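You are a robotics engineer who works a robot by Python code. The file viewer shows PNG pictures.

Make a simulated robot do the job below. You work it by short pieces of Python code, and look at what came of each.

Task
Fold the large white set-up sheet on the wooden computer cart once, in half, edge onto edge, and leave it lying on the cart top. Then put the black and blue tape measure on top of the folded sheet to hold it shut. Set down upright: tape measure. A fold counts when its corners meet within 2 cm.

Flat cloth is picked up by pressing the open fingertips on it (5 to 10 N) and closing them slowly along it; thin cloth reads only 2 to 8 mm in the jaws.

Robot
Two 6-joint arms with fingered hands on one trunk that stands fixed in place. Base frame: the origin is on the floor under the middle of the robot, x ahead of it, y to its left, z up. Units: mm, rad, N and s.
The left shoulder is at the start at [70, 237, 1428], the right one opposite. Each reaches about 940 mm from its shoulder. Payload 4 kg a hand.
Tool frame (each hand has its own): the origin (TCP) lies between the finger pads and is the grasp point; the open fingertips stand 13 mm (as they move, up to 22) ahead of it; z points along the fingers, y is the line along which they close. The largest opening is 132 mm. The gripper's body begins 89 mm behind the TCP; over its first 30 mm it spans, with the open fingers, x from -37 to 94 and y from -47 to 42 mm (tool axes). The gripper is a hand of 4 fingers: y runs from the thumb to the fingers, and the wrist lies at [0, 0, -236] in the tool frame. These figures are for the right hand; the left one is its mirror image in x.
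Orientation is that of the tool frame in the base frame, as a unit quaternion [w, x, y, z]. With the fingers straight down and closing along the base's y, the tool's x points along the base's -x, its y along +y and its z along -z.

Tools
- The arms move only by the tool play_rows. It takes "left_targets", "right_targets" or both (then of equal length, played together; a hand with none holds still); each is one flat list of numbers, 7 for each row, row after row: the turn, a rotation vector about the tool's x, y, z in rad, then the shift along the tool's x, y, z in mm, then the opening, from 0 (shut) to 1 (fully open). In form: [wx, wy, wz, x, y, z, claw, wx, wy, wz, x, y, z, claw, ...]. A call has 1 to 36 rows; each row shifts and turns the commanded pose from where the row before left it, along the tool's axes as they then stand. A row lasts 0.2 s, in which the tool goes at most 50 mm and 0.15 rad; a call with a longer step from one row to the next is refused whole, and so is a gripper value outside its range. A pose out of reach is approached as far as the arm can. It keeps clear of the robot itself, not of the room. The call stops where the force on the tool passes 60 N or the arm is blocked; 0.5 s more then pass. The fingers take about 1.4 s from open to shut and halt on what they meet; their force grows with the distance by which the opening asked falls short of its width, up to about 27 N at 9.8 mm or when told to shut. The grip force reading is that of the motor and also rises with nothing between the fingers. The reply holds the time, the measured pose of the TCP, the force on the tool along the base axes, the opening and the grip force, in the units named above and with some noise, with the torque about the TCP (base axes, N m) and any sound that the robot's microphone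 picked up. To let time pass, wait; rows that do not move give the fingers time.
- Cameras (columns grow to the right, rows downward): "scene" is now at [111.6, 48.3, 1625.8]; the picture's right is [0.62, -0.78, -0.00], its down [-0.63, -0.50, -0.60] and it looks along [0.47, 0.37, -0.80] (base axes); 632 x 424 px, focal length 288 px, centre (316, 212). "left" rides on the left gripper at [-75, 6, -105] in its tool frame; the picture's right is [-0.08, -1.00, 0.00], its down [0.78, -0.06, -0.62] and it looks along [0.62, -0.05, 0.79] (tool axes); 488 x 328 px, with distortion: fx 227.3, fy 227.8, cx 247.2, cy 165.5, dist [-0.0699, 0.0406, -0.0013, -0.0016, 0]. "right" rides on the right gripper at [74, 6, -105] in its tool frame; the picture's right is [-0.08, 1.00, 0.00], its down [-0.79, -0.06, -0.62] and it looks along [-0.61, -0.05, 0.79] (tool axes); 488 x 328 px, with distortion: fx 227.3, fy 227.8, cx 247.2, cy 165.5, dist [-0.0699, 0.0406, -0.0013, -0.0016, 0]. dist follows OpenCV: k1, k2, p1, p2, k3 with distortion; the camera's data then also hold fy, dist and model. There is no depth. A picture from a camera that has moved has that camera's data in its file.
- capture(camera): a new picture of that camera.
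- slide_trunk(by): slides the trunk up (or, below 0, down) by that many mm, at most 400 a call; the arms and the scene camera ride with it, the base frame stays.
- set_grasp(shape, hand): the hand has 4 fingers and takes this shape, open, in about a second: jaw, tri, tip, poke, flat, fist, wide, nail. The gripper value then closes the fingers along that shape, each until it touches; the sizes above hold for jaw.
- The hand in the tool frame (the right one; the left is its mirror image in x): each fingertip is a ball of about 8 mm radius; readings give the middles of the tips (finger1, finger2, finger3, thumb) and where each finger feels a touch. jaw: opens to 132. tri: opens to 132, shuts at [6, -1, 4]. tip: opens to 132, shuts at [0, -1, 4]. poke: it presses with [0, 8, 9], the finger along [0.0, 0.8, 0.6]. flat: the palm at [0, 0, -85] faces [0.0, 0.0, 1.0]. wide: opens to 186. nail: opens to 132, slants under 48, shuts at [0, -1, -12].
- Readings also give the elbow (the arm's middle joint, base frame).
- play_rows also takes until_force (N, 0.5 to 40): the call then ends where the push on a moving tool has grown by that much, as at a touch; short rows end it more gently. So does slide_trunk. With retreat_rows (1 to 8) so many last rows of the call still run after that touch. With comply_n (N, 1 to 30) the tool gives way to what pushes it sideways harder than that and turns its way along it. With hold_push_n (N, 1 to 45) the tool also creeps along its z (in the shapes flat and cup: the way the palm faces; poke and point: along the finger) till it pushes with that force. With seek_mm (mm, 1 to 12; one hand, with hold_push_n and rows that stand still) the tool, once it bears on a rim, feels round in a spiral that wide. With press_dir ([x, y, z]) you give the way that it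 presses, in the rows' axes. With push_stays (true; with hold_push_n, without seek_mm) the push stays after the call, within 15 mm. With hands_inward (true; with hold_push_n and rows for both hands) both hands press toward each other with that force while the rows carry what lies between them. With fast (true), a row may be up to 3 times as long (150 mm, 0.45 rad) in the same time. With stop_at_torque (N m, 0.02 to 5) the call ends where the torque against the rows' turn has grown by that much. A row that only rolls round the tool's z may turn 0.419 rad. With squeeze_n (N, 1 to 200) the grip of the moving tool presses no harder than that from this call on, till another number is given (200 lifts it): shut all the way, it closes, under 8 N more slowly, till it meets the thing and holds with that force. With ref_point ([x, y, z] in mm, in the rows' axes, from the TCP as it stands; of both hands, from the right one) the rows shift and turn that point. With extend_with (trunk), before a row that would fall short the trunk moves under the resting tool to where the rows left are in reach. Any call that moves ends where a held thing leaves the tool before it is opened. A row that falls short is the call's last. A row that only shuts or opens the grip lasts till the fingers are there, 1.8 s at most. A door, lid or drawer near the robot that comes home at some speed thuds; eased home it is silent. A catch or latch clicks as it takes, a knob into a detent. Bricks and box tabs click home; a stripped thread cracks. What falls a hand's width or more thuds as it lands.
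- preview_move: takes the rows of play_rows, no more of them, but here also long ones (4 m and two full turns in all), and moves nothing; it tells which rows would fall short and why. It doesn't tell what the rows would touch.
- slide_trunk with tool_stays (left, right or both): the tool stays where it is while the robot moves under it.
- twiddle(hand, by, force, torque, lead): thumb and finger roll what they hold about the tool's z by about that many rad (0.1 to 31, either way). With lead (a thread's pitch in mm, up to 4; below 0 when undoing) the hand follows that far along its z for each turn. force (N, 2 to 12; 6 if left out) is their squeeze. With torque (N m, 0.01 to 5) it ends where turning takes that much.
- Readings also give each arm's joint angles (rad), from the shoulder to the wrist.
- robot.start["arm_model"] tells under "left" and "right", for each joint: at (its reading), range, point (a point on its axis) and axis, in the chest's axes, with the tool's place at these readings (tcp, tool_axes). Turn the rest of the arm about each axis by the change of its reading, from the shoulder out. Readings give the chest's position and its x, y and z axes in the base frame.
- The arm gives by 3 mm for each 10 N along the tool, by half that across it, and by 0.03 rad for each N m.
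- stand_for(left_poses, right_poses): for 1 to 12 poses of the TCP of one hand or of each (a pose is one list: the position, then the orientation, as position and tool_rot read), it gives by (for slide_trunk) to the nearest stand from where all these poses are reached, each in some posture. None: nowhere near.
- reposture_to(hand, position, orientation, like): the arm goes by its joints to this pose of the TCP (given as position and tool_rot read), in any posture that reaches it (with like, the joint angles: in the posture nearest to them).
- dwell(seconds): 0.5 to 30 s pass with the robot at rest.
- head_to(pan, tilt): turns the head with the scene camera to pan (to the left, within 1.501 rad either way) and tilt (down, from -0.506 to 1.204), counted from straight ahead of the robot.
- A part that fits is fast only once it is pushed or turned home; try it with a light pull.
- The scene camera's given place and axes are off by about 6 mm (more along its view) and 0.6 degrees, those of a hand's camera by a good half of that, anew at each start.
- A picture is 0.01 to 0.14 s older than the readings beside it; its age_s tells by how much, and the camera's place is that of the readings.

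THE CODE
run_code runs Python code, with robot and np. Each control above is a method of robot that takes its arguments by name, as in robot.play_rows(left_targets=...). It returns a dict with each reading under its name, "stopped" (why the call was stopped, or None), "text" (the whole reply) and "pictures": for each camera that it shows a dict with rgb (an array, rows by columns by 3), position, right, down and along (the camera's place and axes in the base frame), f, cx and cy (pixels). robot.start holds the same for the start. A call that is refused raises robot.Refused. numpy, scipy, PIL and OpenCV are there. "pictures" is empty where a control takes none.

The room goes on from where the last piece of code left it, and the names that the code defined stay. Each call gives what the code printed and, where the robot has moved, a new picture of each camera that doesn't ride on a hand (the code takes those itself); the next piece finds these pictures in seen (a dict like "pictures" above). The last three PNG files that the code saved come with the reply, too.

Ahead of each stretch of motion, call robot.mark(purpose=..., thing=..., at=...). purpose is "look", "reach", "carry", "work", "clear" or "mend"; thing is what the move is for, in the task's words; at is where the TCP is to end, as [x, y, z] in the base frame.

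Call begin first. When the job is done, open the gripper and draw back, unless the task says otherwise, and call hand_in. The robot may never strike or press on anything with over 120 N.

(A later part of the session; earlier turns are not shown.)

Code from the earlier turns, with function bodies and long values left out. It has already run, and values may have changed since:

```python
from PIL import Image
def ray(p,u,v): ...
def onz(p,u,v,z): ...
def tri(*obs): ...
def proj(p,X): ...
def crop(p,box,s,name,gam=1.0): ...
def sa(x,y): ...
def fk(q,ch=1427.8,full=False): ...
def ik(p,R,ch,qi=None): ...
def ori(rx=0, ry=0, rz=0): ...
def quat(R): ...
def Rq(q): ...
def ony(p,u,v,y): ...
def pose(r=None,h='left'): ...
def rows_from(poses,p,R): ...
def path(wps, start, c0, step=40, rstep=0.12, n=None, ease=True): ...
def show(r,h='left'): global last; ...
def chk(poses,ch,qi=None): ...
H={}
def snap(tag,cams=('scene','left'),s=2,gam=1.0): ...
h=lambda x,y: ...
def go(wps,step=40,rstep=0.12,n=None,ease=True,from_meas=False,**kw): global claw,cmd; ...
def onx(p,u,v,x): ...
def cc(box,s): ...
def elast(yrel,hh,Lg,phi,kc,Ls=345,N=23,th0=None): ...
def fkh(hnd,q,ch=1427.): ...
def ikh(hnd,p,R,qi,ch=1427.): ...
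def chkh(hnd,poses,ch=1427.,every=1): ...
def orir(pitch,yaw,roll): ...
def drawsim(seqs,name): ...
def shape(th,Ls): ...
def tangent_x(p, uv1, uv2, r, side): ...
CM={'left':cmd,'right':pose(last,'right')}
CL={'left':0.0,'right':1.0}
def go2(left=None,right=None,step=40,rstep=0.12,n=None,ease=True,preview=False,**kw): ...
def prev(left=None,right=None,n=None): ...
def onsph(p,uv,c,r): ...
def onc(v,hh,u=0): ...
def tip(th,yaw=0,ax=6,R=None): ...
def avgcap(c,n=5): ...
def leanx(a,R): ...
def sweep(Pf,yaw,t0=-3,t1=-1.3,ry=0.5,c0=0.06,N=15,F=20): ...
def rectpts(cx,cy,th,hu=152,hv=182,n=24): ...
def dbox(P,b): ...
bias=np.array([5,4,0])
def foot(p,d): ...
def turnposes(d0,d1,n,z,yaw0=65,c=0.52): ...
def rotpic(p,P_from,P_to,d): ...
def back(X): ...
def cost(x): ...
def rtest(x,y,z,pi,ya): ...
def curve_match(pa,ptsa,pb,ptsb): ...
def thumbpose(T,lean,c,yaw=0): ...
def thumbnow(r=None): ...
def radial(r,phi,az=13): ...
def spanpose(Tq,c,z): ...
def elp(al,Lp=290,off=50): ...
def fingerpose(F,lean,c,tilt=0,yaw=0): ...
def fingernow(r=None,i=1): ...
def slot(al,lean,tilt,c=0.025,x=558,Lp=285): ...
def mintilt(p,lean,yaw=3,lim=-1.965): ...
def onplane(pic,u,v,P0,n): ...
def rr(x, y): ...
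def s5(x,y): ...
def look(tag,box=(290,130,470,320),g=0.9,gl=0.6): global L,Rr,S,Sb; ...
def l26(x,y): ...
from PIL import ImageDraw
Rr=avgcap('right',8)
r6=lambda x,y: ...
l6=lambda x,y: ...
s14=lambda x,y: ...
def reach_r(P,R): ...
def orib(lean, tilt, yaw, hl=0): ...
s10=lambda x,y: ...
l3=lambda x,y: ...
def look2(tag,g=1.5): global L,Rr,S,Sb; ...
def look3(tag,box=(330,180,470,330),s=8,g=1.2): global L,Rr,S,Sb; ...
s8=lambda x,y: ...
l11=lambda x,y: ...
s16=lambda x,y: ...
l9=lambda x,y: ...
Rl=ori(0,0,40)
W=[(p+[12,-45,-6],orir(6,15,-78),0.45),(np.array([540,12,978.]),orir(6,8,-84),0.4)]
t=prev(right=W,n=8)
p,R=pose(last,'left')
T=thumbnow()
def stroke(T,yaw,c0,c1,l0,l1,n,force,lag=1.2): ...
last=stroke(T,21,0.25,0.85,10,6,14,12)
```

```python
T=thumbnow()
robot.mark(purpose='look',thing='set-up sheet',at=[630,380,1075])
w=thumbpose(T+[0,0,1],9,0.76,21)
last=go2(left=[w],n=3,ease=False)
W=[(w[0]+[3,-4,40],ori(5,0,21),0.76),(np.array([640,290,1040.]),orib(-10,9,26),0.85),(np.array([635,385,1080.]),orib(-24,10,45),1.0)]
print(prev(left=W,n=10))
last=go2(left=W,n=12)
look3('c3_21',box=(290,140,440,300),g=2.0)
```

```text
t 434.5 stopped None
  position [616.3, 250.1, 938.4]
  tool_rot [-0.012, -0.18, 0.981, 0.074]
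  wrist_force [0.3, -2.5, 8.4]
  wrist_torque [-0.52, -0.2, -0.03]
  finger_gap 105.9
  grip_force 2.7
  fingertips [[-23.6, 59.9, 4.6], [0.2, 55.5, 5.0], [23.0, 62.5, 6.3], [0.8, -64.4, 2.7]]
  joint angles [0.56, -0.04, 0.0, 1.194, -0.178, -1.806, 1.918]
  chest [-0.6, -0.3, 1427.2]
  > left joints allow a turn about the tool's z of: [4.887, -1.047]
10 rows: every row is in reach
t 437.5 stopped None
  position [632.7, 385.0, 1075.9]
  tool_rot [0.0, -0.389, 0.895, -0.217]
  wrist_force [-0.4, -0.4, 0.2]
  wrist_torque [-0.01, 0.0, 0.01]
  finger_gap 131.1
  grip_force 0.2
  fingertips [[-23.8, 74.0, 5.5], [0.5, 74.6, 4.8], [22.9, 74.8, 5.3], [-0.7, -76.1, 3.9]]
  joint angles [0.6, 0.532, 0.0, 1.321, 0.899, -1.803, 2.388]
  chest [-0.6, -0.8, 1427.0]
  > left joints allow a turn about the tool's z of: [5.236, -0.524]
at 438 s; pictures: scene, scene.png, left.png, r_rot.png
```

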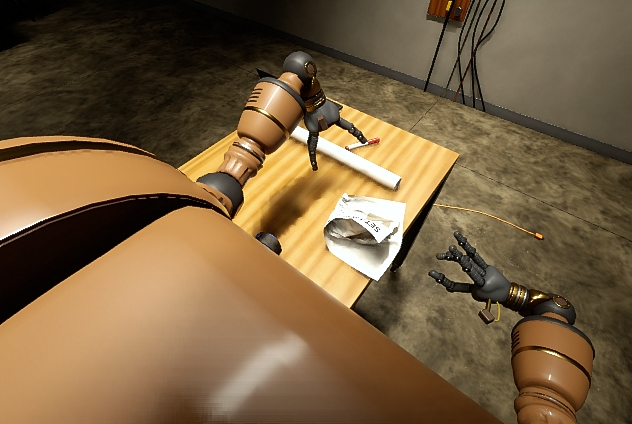

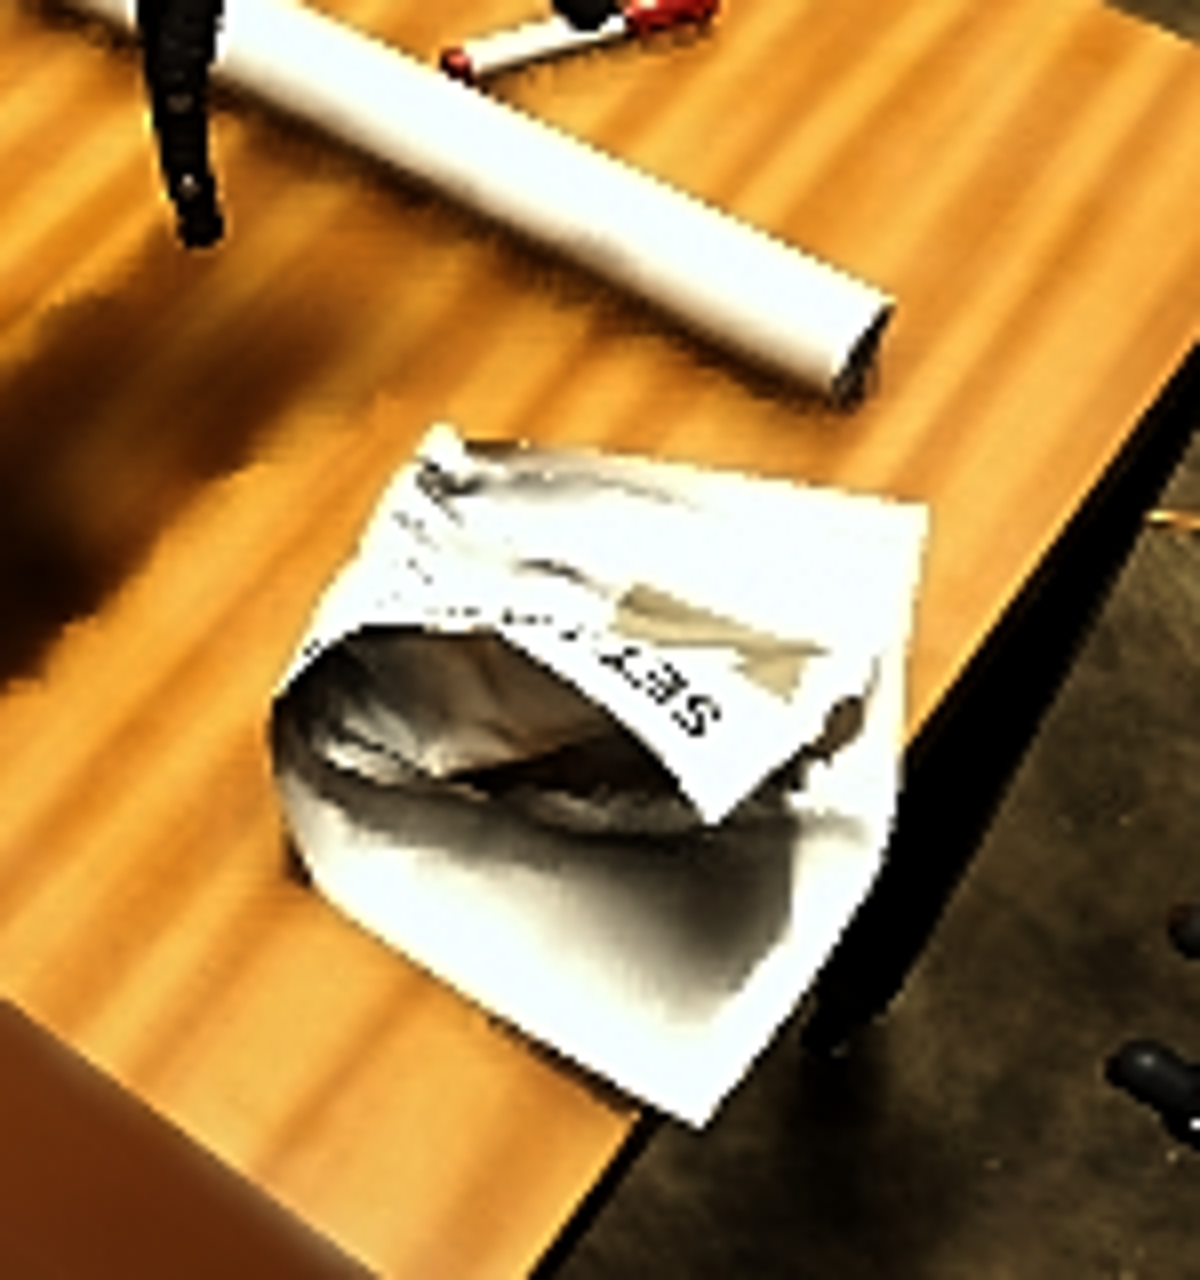

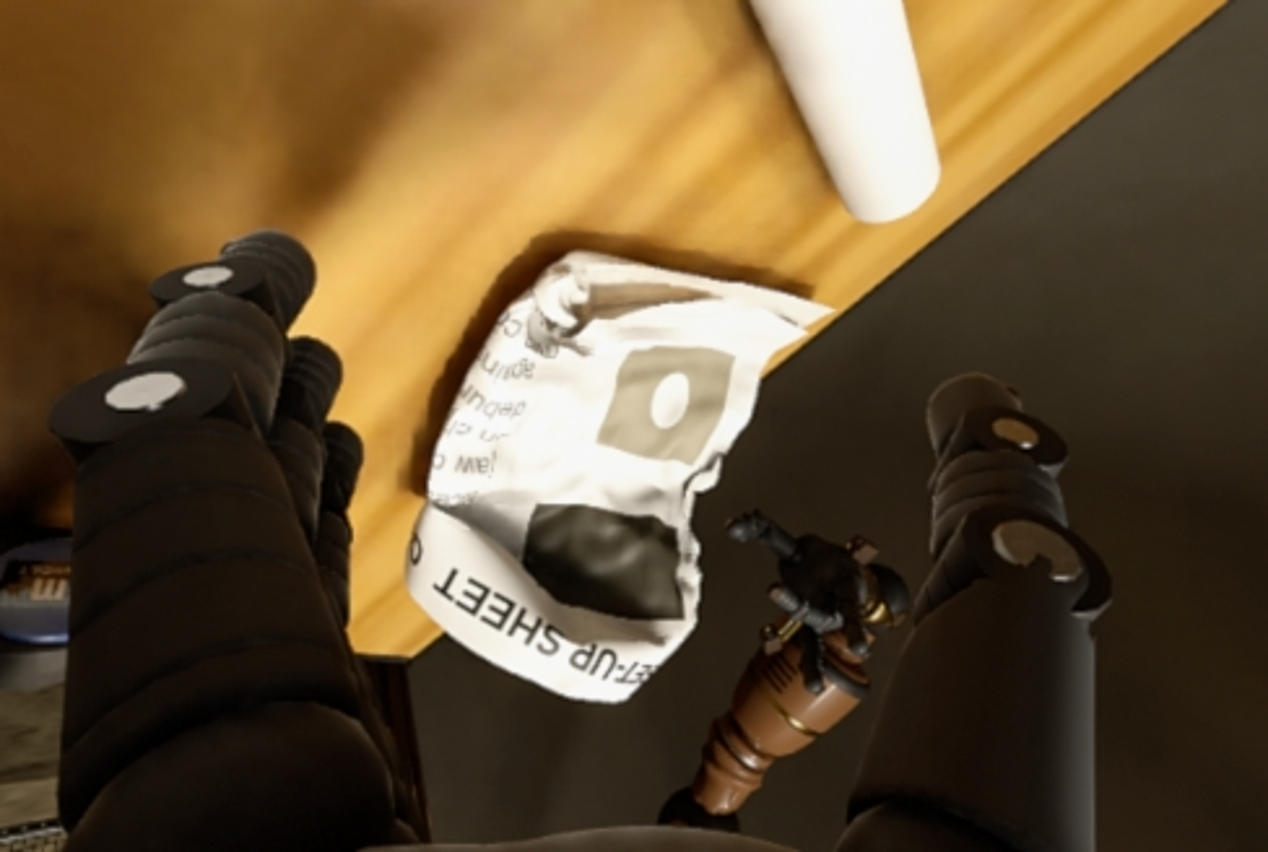

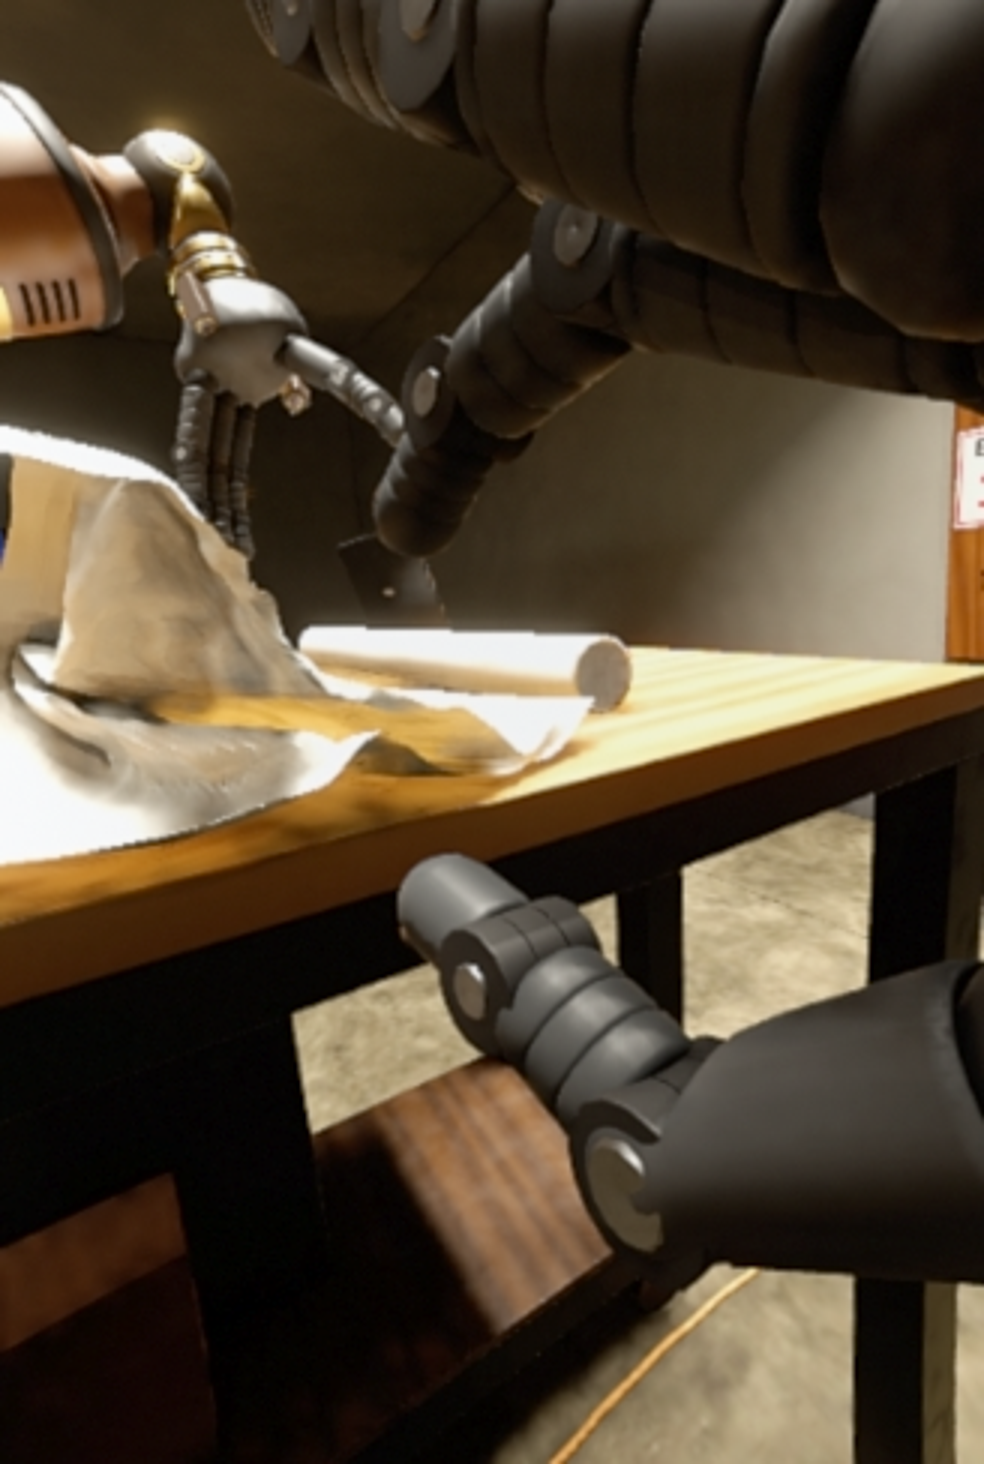

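```python
L=avgcap('left',12);S=avgcap('scene',16);Sb=dict(S);Sb['position']=S['position']-bias
H['c3_21l']=L;H['c3_21s']=S
crop(L,(145,85,335,280),6,'left.png',1.7)
s8=lambda x,y:(290+x/8-0.5,140+y/8-0.5)
print('Bnear',[np.round(onz(Sb,*s8(703,1130),z)).tolist() for z in (916,930)])
print('bottom near edge',[np.round(onz(Sb,*s8(*p_),920)).tolist() for p_ in ((560,1050),(400,960),(320,895))])
print('B edge',[np.round(onz(Sb,*s8(*p_),925)).tolist() for p_ in ((800,985),(885,865),(905,740),(930,507))])
print('Bfar',tri((Sb,*s8(930,507)),(L,*l26(837,312))),tri((Rr,*rr(595,697)),(L,*l26(837,312))))
print('Afar',tri((Rr,*rr(560,700)),(L,*l26(808,333))))
print('Anear',tri((Sb,*s8(712,828)),(Rr,*rr(12,455))))
print('F1',tri((Sb,*s8(440,420)),(L,*l26(570,255))))
near_s=[(712,828),(660,755),(590,690),(490,630),(420,628),(360,630),(310,660),(272,710),(275,780),(290,850),(320,895)]
print('top near edge');curve_match(L,[l26(*p_) for p_ in [(625,702),(570,697),(500,665),(440,625),(410,590),(407,550),(420,515)]],Sb,[s8(*p_) for p_ in near_s])
for nm,a,b in (('T2',(665,665),(655,672)),('P',(572,635),(580,655))): print(nm,tri((Sb,*s8(*a)),(L,*l26(*b))))
print('fold silhouette');curve_match(L,[l26(*p_) for p_ in [(530,290),(490,335),(455,400),(430,470)]],Sb,[s8(*p_) for p_ in [(440,420),(390,500),(350,570),(300,650),(272,710)]])
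```

```text
Bnear [[450.0, 111.0, 916.0], [443.0, 110.0, 930.0]]
bottom near edge [[443.0, 163.0, 920.0], [437.0, 224.0, 920.0], [440.0, 261.0, 920.0]]
B edge [[510.0, 112.0, 925.0], [569.0, 112.0, 925.0], [620.0, 131.0, 925.0], [723.0, 175.0, 925.0]]
Bfar (array([703.64, 172.57, 943.12]), [np.float64(2.998272202797235), np.float64(2.9982722027971445)]) (array([701.76, 172.8 , 941.22]), [np.float64(0.4215346567748653), np.float64(0.4215346567750419)])
Afar (array([681.17, 175.58, 942.18]), [np.float64(0.7574294401779698), np.float64(0.7574294401777008)])
Anear (array([ 469.48,  145.2 , 1048.5 ]), [np.float64(1.7016087242840063), np.float64(1.701608724284113)])
F1 (array([621.06, 338.75, 952.52]), [np.float64(0.6320289348806535), np.float64(0.6320289348806195)])
top near edge
[ 471.  173. 1064.] 0.1 18
[ 476.  228. 1064.] 0.2 43
[ 468.  264. 1044.] 0.2 69
[ 457.  284. 1018.] 0.2 92
[434. 278. 984.] 0.5 119
[444. 285. 966.] 0.2 119
[438. 266. 932.] 0.1 142
T2 (array([ 500.54,  182.62, 1061.53]), [np.float64(1.1027546494499127), np.float64(1.102754649449937)])
P (array([ 492.68,  218.96, 1048.83]), [np.float64(8.060816193265028), np.float64(8.060816193264953)])
fold silhouette
[598. 336. 948.] 0.0 8
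[569. 331. 944.] 0.1 20
[533. 323. 950.] 0.1 33
[499. 313. 963.] 0.0 42
at 438 s; pictures: left.png
```

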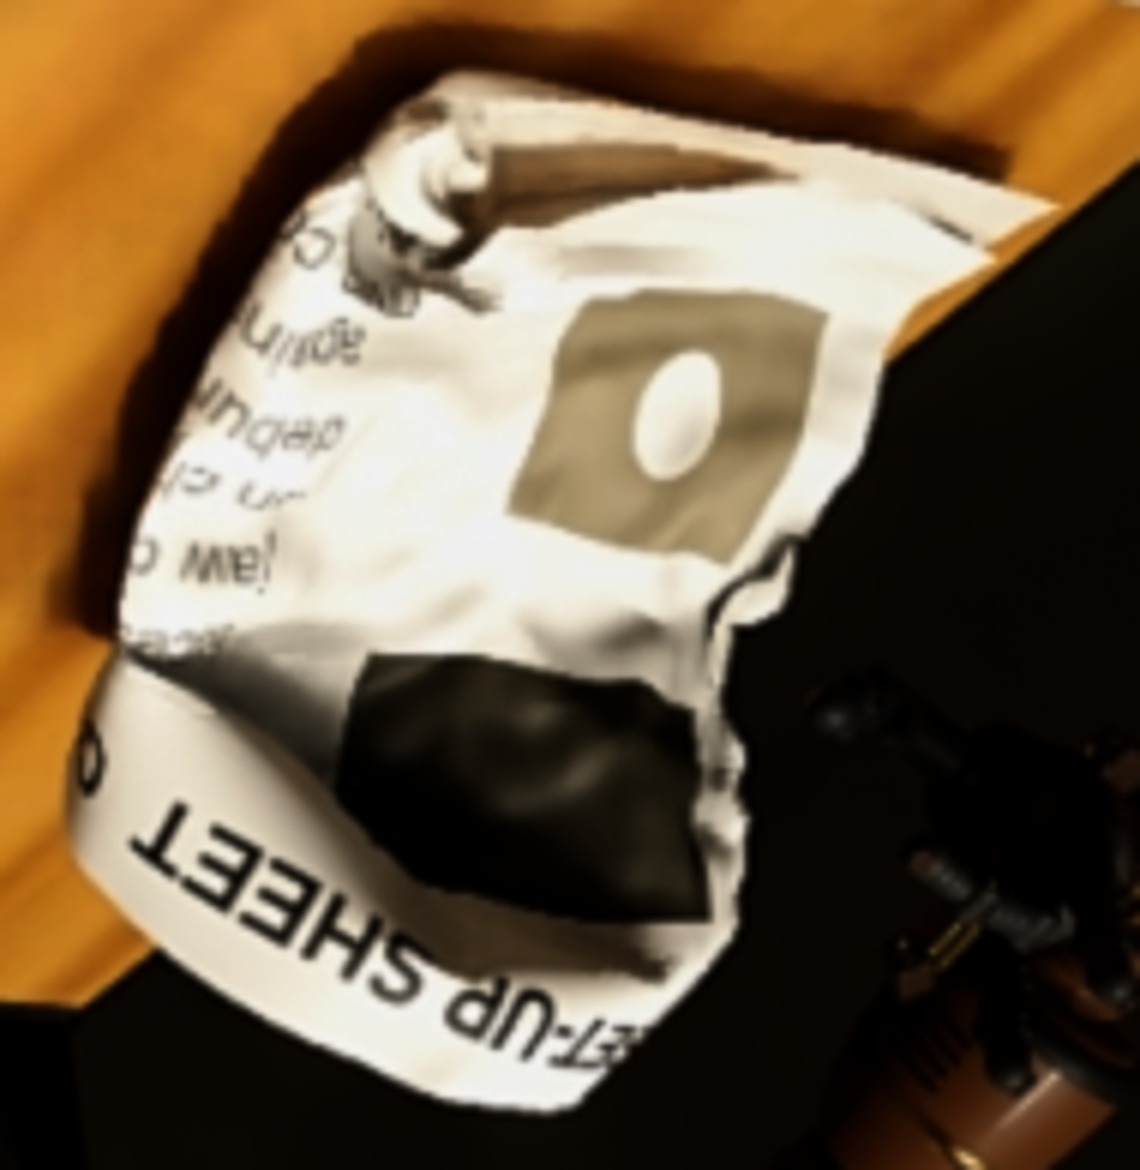

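```python
curve_match(Rr,[rr(*p_) for p_ in [(0,866),(100,853),(200,833),(290,800),(340,765),(378,735),(440,772),(510,772)]],Sb,[s8(*p_) for p_ in [(703,1130),(800,985),(885,865),(897,790),(905,740),(915,620),(930,507)]])
CM['right']=pose(last,'right')
for x in (505,520):
  for o in ((3,6,-90),(5,10,-90),(8,15,-90),(10,20,-90)):
    R=orir(*o);P=np.array([x,115,924.])
    t=prev(right=[(P+[6,-45,2],R,0.25),(P,R,0.25),(P+[-3,-15,-2],R,0)],n=12)
    q,e=ikh('right',P,R,np.array(last['right_joint angles']))
    print(x,o,np.round(q,2),'OK' if 'every row' in t else t[t.find('(row'):t.find('; the last')][:110])
```

```text
[452. 110. 939.] 0.4 3
[475. 110. 936.] 0.1 8
[501. 111. 935.] 1.0 13
[530. 110. 940.] 0.5 22
[546. 110. 948.] 0.1 27
[562. 114. 955.] 0.2 36
[586. 120. 935.] 0.1 41
[624. 133. 925.] 0.0 61
505 (3, 6, -90) [ 0.43 -0.18  0.    0.65  1.36 -1.5  -2.04] OK
505 (5, 10, -90) [ 0.49 -0.18  0.    0.58  1.31 -1.53 -2.06] OK
505 (8, 15, -90) [ 0.58 -0.19  0.    0.47  1.24 -1.57 -2.08] OK
505 (10, 20, -90) [ 0.75 -0.19  0.    0.18  1.19 -1.56 -2.21] OK
520 (3, 6, -90) [ 0.52 -0.18  0.    0.51  1.39 -1.48 -2.1 ] OK
520 (5, 10, -90) [ 0.61 -0.18  0.    0.38  1.34 -1.51 -2.14] OK
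520 (8, 15, -90) [ 0.74 -0.18  0.    0.18  1.27 -1.51 -2.21] OK
520 (10, 20, -90) [ 0.76 -0.19  0.    0.18  1.19 -1.54 -2.19] (row 6: the arm is stretched; short by 3.0 mm and 0.017 rad
at 438 s; pictures: scene
```

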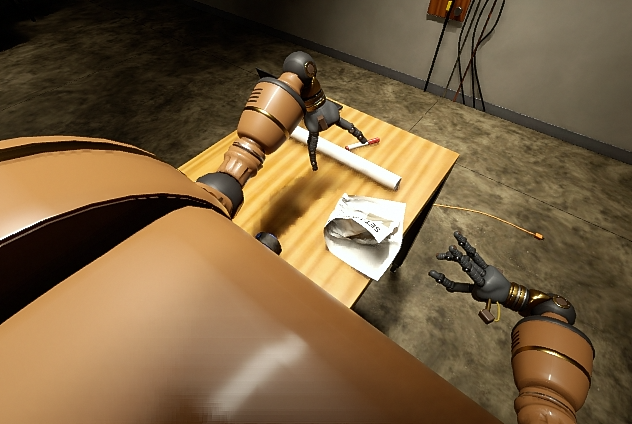

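```python
Rb=orir(5,9,-90);Pb=np.array([510,118,936.])
robot.mark(purpose='reach',thing='set-up sheet',at=[510,118,936])
W=[(np.array([516,80,938.]),Rb,0.18)]
print(prev(right=W+[(Pb,Rb,0.14)],n=8))
last=go2(right=W,n=7)
Rr=avgcap('right',3);H['c3_22r']=Rr
a=(255*(Rr['rgb']/255.)**0.8).astype(np.uint8)
im=Image.fromarray(a).rotate(90,expand=True).resize((328*3,488*3),Image.BICUBIC);d=ImageDraw.Draw(im)
for X in ([510,110,936],[510,110,926],[510,110,946],[510,132,916]):
    u,v=proj(Rr,X)[0];x,y=(v+0.5)*3,(488-u-0.5)*3;d.ellipse((x-4,y-4,x+4,y+4),outline=(255,0,0),width=2)
im.save('r_rot.png')
```

```text
8 rows: every row is in reach
t 440.0 stopped None
  position [515.2, 80.9, 937.7]
  tool_rot [-0.053, -0.058, 0.736, 0.672]
  wrist_force [0.5, -0.7, -0.4]
  wrist_torque [-0.02, 0.03, -0.01]
  finger_gap 21.8
  grip_force 0.1
  fingertips [[22.8, 99.7, -10.5], [0.1, 18.6, 4.3], [-23.6, 102.4, -11.8], [-0.2, -21.7, 4.2]]
  joint angles [0.443, -0.133, 0.0, 0.726, 1.339, -1.581, -1.967]
  chest [-0.7, -0.8, 1427.0]
  > right joints allow a turn about the tool's z of: [4.887, -1.047]
at 440 s; pictures: scene, r_rot.png
```

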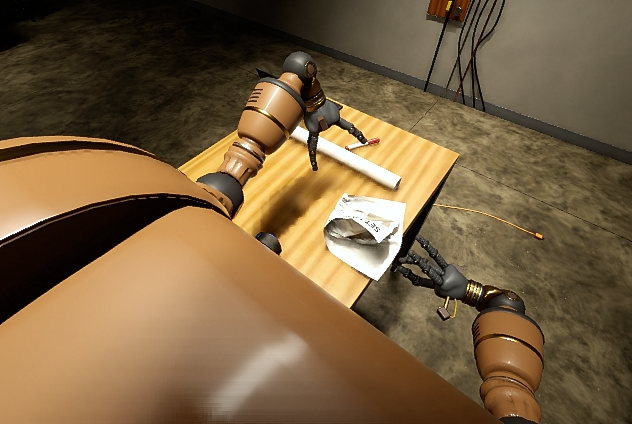

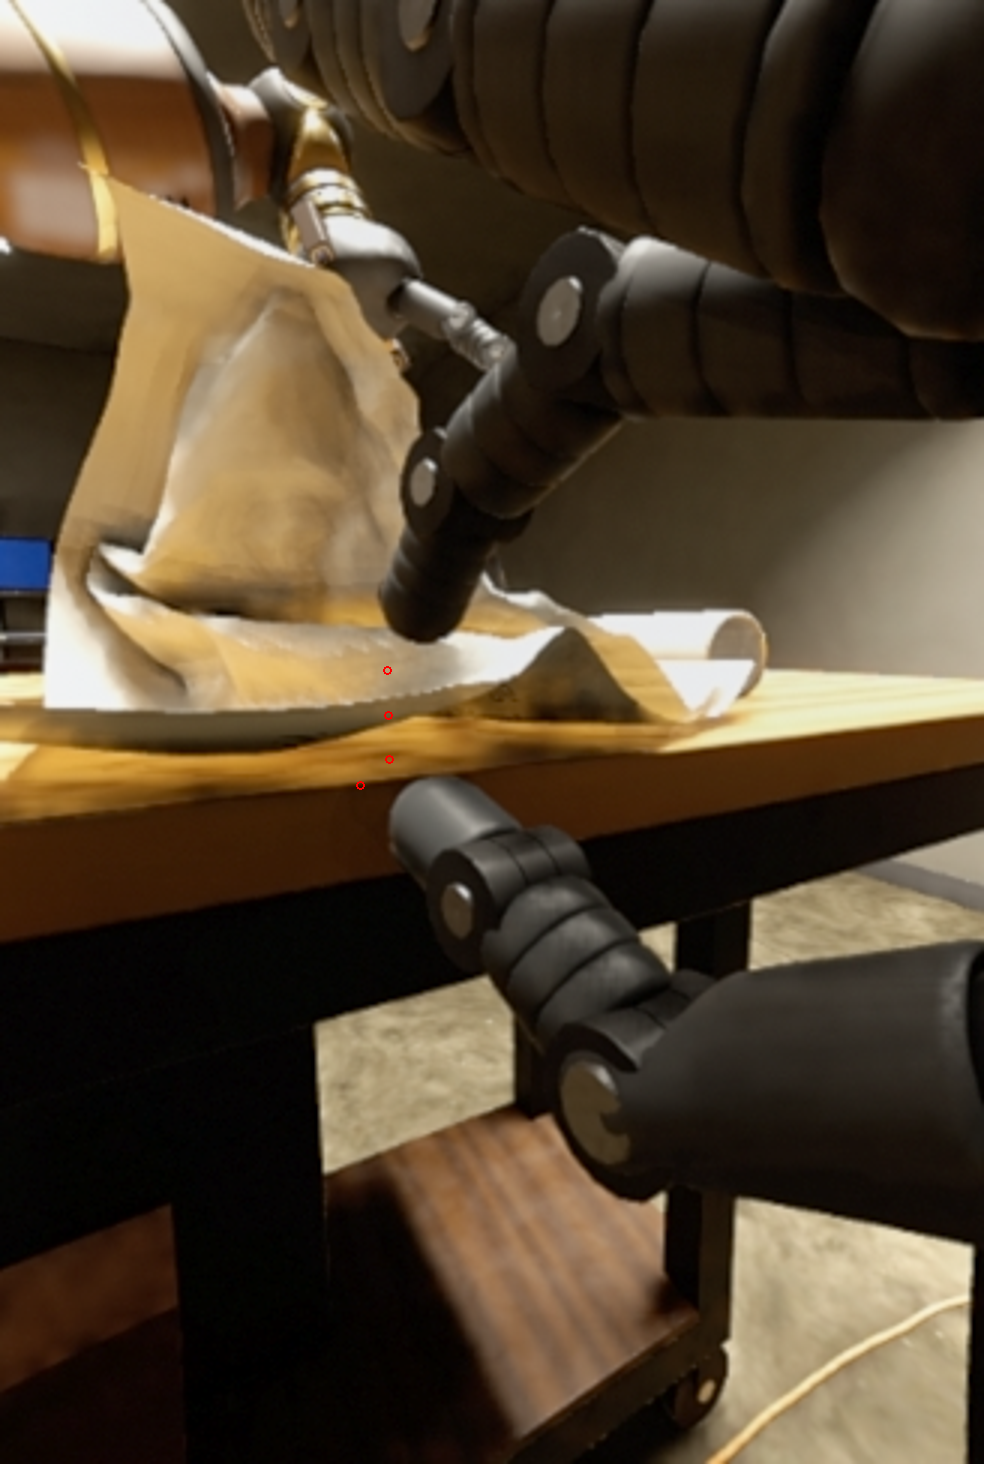

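```python
Pb=np.array([510,120,938.])
last=go2(right=[(Pb,Rb,0.14)],n=6)
last=go2(right=[(Pb,Rb,0.0)],n=5,ease=False,squeeze_n=18)
robot.mark(purpose='work',thing='set-up sheet',at=[508,104,921])
last=go2(right=[(np.array([509,111,933.]),Rb,0.0),(np.array([508,104,921.]),Rb,0.0)],n=6)
look3('c3_23',box=(290,140,440,300),g=2.0)
```

```text
t 441.5 stopped None
  position [509.1, 117.3, 936.5]
  tool_rot [-0.054, -0.057, 0.737, 0.672]
  wrist_force [0.2, -5.3, -0.4]
  wrist_torque [-0.13, -0.02, -0.03]
  finger_gap 19.6
  grip_force 0.1
  fingertips [[22.5, 103.1, -11.6], [-0.1, 17.5, 4.7], [-23.6, 102.4, -11.8], [-0.3, -19.3, 3.2]]
  joint angles [0.443, -0.192, 0.0, 0.705, 1.297, -1.531, -1.974]
  chest [1.4, -1.0, 1424.9]
  > right_touch: [-, -, -, [-5.5, -22.5, 13.9]]
  > right joints allow a turn about the tool's z of: [4.887, -0.873]
t 444.1 stopped None
  position [508.0, 121.3, 936.9]
  tool_rot [-0.054, -0.057, 0.736, 0.672]
  wrist_force [0.5, 0.2, -0.3]
  wrist_torque [-0.01, 0.0, -0.02]
  finger_gap 5.0
  grip_force 17.9
  fingertips [[22.3, 89.5, -1.9], [0.0, 5.6, 2.8], [-22.8, 89.8, -2.4], [0.1, -8.9, 2.2]]
  joint angles [0.445, -0.195, 0.0, 0.702, 1.299, -1.531, -1.977]
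  chest [0.6, 1.0, 1425.3]
  > right joints allow a turn about the tool's z of: [4.887, -0.873]
t 445.8 stopped None
  position [506.8, 103.2, 920.9]
  tool_rot [-0.054, -0.057, 0.736, 0.672]
  wrist_force [-0.1, -0.1, 0.0]
  wrist_torque [0.01, -0.04, 0.0]
  finger_gap 4.5
  grip_force 17.8
  fingertips [[22.2, 76.6, 3.8], [0.0, 5.6, 2.8], [-23.0, 77.4, 3.8], [0.1, -8.9, 2.2]]
  joint angles [0.469, -0.164, 0.0, 0.618, 1.323, -1.536, -2.04]
  chest [0.6, 1.0, 1425.3]
  > right joints allow a turn about the tool's z of: [5.061, -0.873]
at 446 s; pictures: scene, scene.png, left.png, r_rot.png
```

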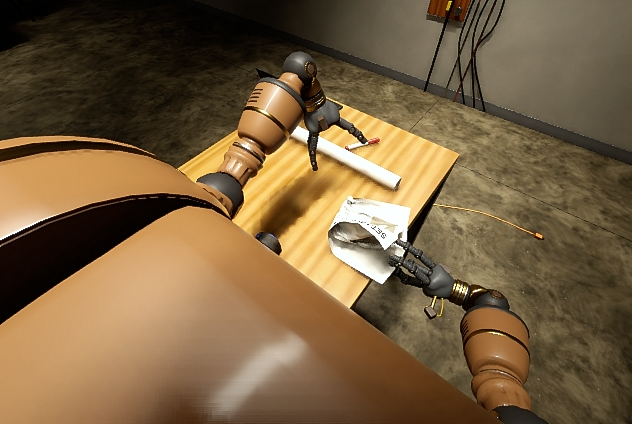

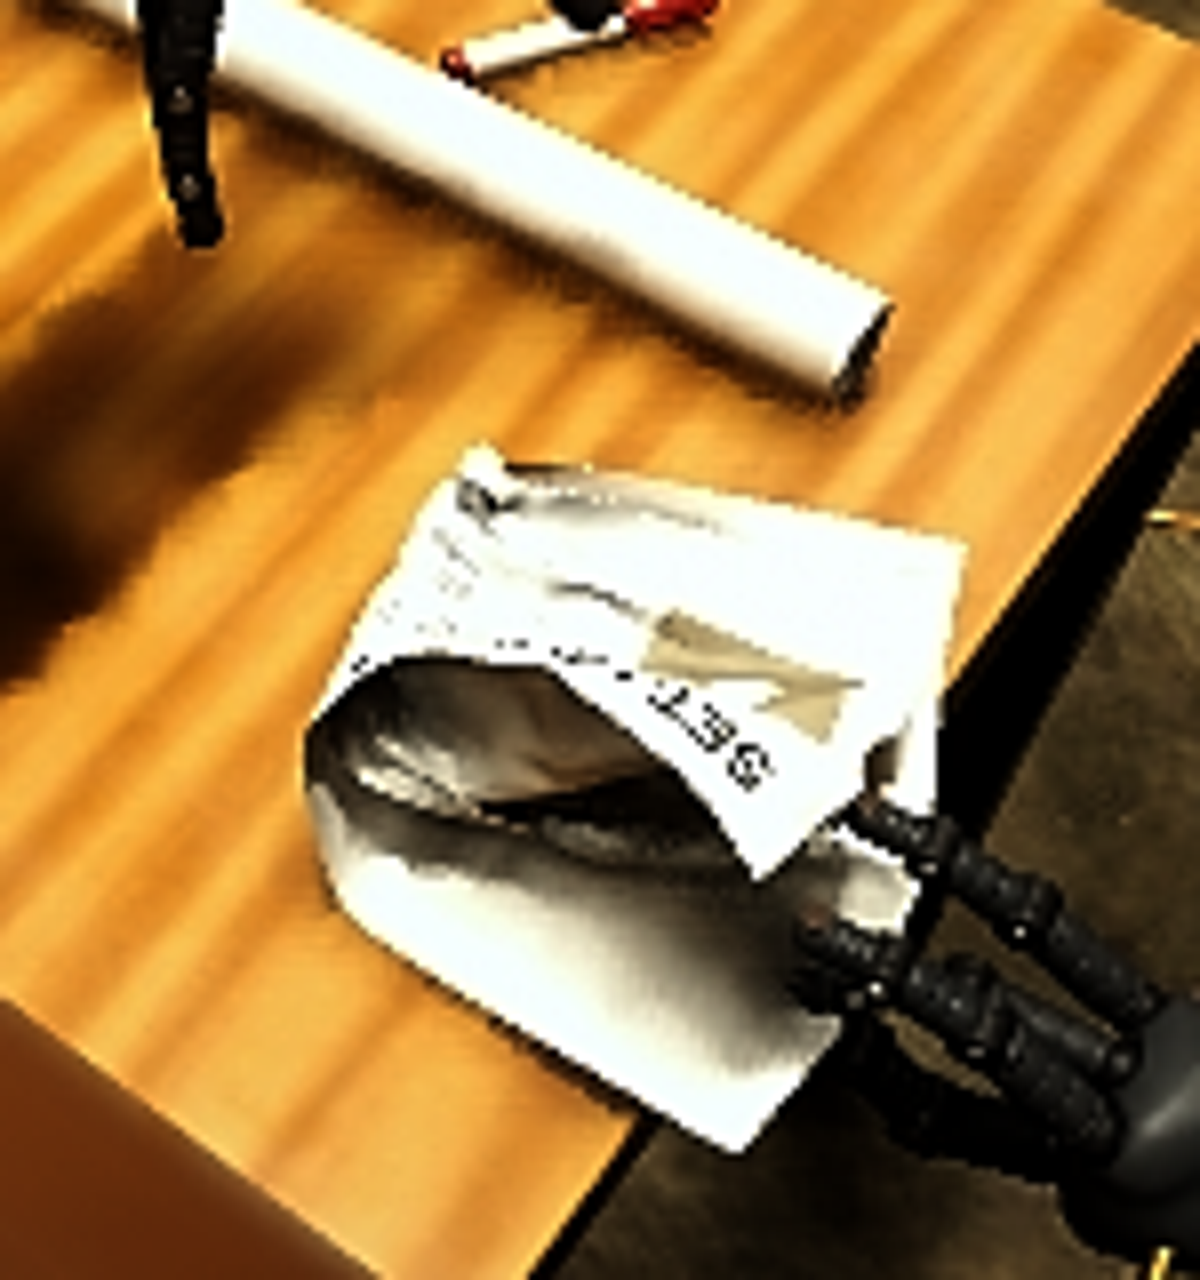

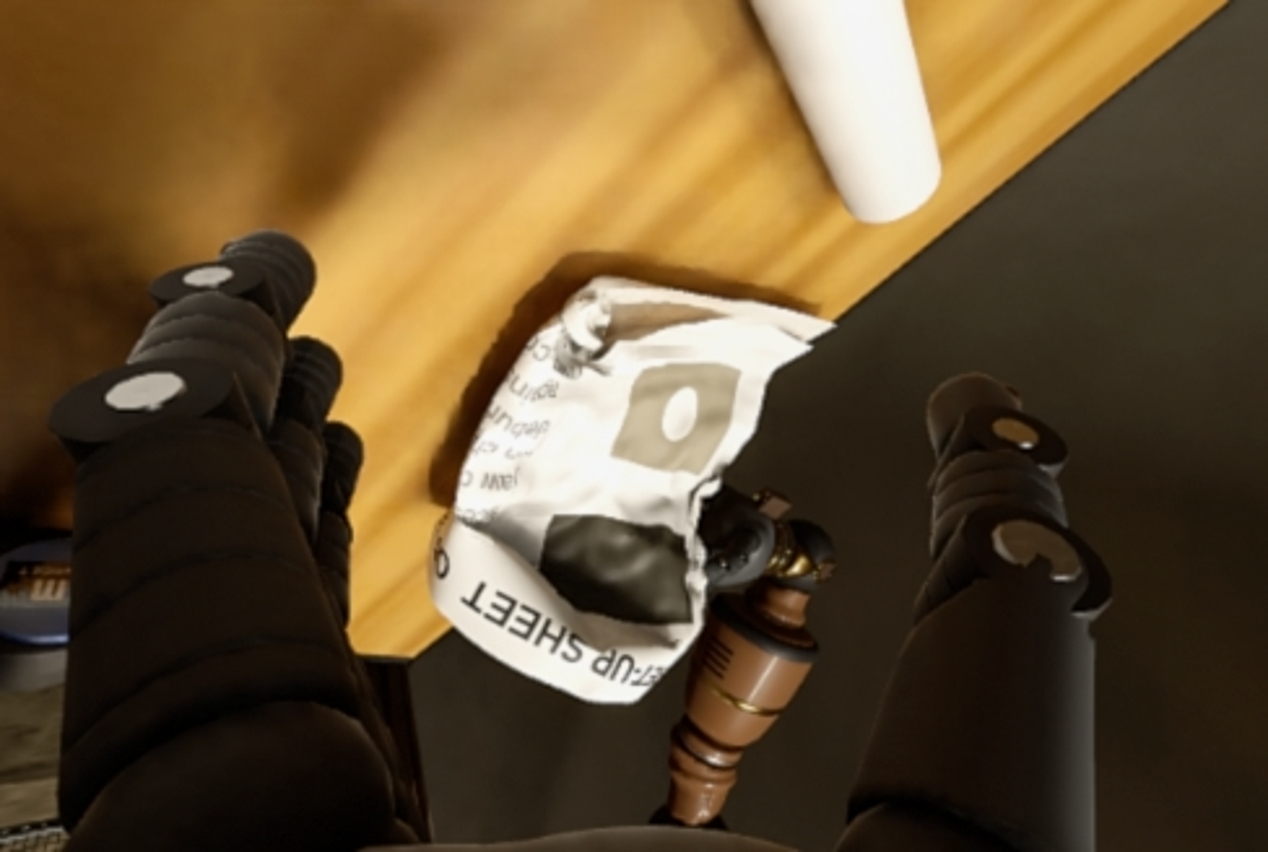

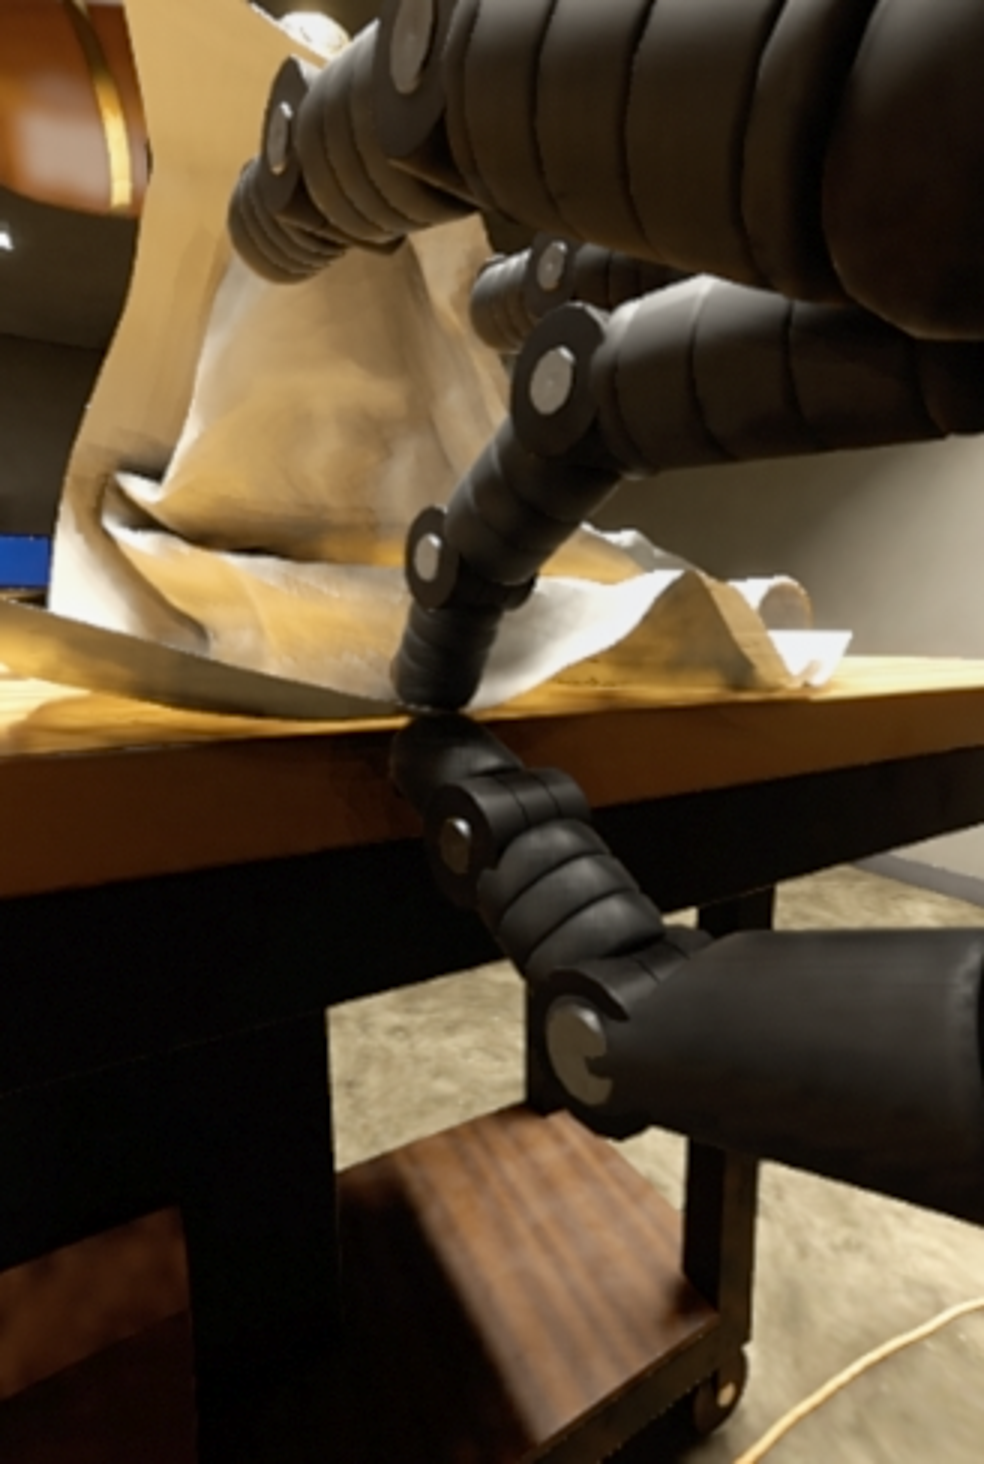

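```python
L=avgcap('left',10);S=avgcap('scene',12);Sb=dict(S);Sb['position']=S['position']-bias
near_s=[(762,882),(720,820),(680,770),(610,720),(545,668),(470,660),(400,660),(345,690),(305,740),(308,800),(330,880),(345,915)]
print('top near edge');curve_match(L,[l26(*p_) for p_ in [(635,703),(580,697),(510,665),(455,632),(435,600),(432,560),(445,525)]],Sb,[s8(*p_) for p_ in near_s])
print('Bnear',[np.round(onz(Sb,*s8(740,1155),z)).tolist() for z in (916,930,945)])
print('bottom near edge',[np.round(onz(Sb,*s8(*p_),920)).tolist() for p_ in ((560,1050),(420,970),(345,915))])
print('Anear',[np.round(onz(Sb,*s8(762,882),z)).tolist() for z in (1030,1040,1050)])
crop(S,(325,205,405,262),16,'scene.png',3.0)
crop(L,(160,180,285,280),10,'left.png',1.3)
for T,F in (([505,166,1064],[495,236,1048]),):
    for tilt in (15,20,25,30):
        R=orib(-13,tilt,4);P=(np.array(T)+np.array(F))/2-R@[0,0,4.5]
        print(tilt,np.round(ikh('left',P,R,np.array(last['left_joint angles']))[0],2))
for z,tilt in ((1000,15),(1000,10),(960,5),(929,0),(929,3)):
    print(z,tilt,np.round(ikh('left',np.array([480,192,z]),orib(-3,tilt,4),np.array(last['left_joint angles']))[0],2))
```

```text
top near edge
[ 469.  160. 1064.] 0.1 29
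[ 473.  216. 1062.] 0.1 64
[ 465.  252. 1041.] 0.1 88
[ 449.  269. 1016.] 0.2 111
[431. 260. 985.] 0.0 138
[439. 265. 965.] 0.0 139
[475. 286. 971.] 0.1 111
Bnear [[450.0, 98.0, 916.0], [443.0, 96.0, 930.0], [436.0, 95.0, 945.0]]
bottom near edge [[443.0, 163.0, 920.0], [438.0, 217.0, 920.0], [439.0, 249.0, 920.0]]
Anear [[472.0, 127.0, 1030.0], [466.0, 126.0, 1040.0], [460.0, 125.0, 1050.0]]
15 [ 0.17  0.08  0.    2.12  0.33 -2.    1.85]
20 [ 0.11  0.08  0.    2.18  0.31 -1.91  1.85]
25 [ 0.05  0.08  0.    2.23  0.28 -1.81  1.84]
30 [-0.02  0.07  0.    2.27  0.26 -1.7   1.83]
1000 15 [ 0.03 -0.15  0.    2.1  -0.1  -1.87  1.59]
1000 10 [ 0.09 -0.14  0.    2.04 -0.1  -1.96  1.6 ]
960 5 [ 0.1  -0.12  0.    1.91 -0.07 -1.93  1.62]
929 0 [ 0.13 -0.1   0.    1.78 -0.05 -1.92  1.64]
929 3 [ 0.1  -0.11  0.    1.82 -0.06 -1.87  1.63]
at 446 s; pictures: scene.png, left.png
```

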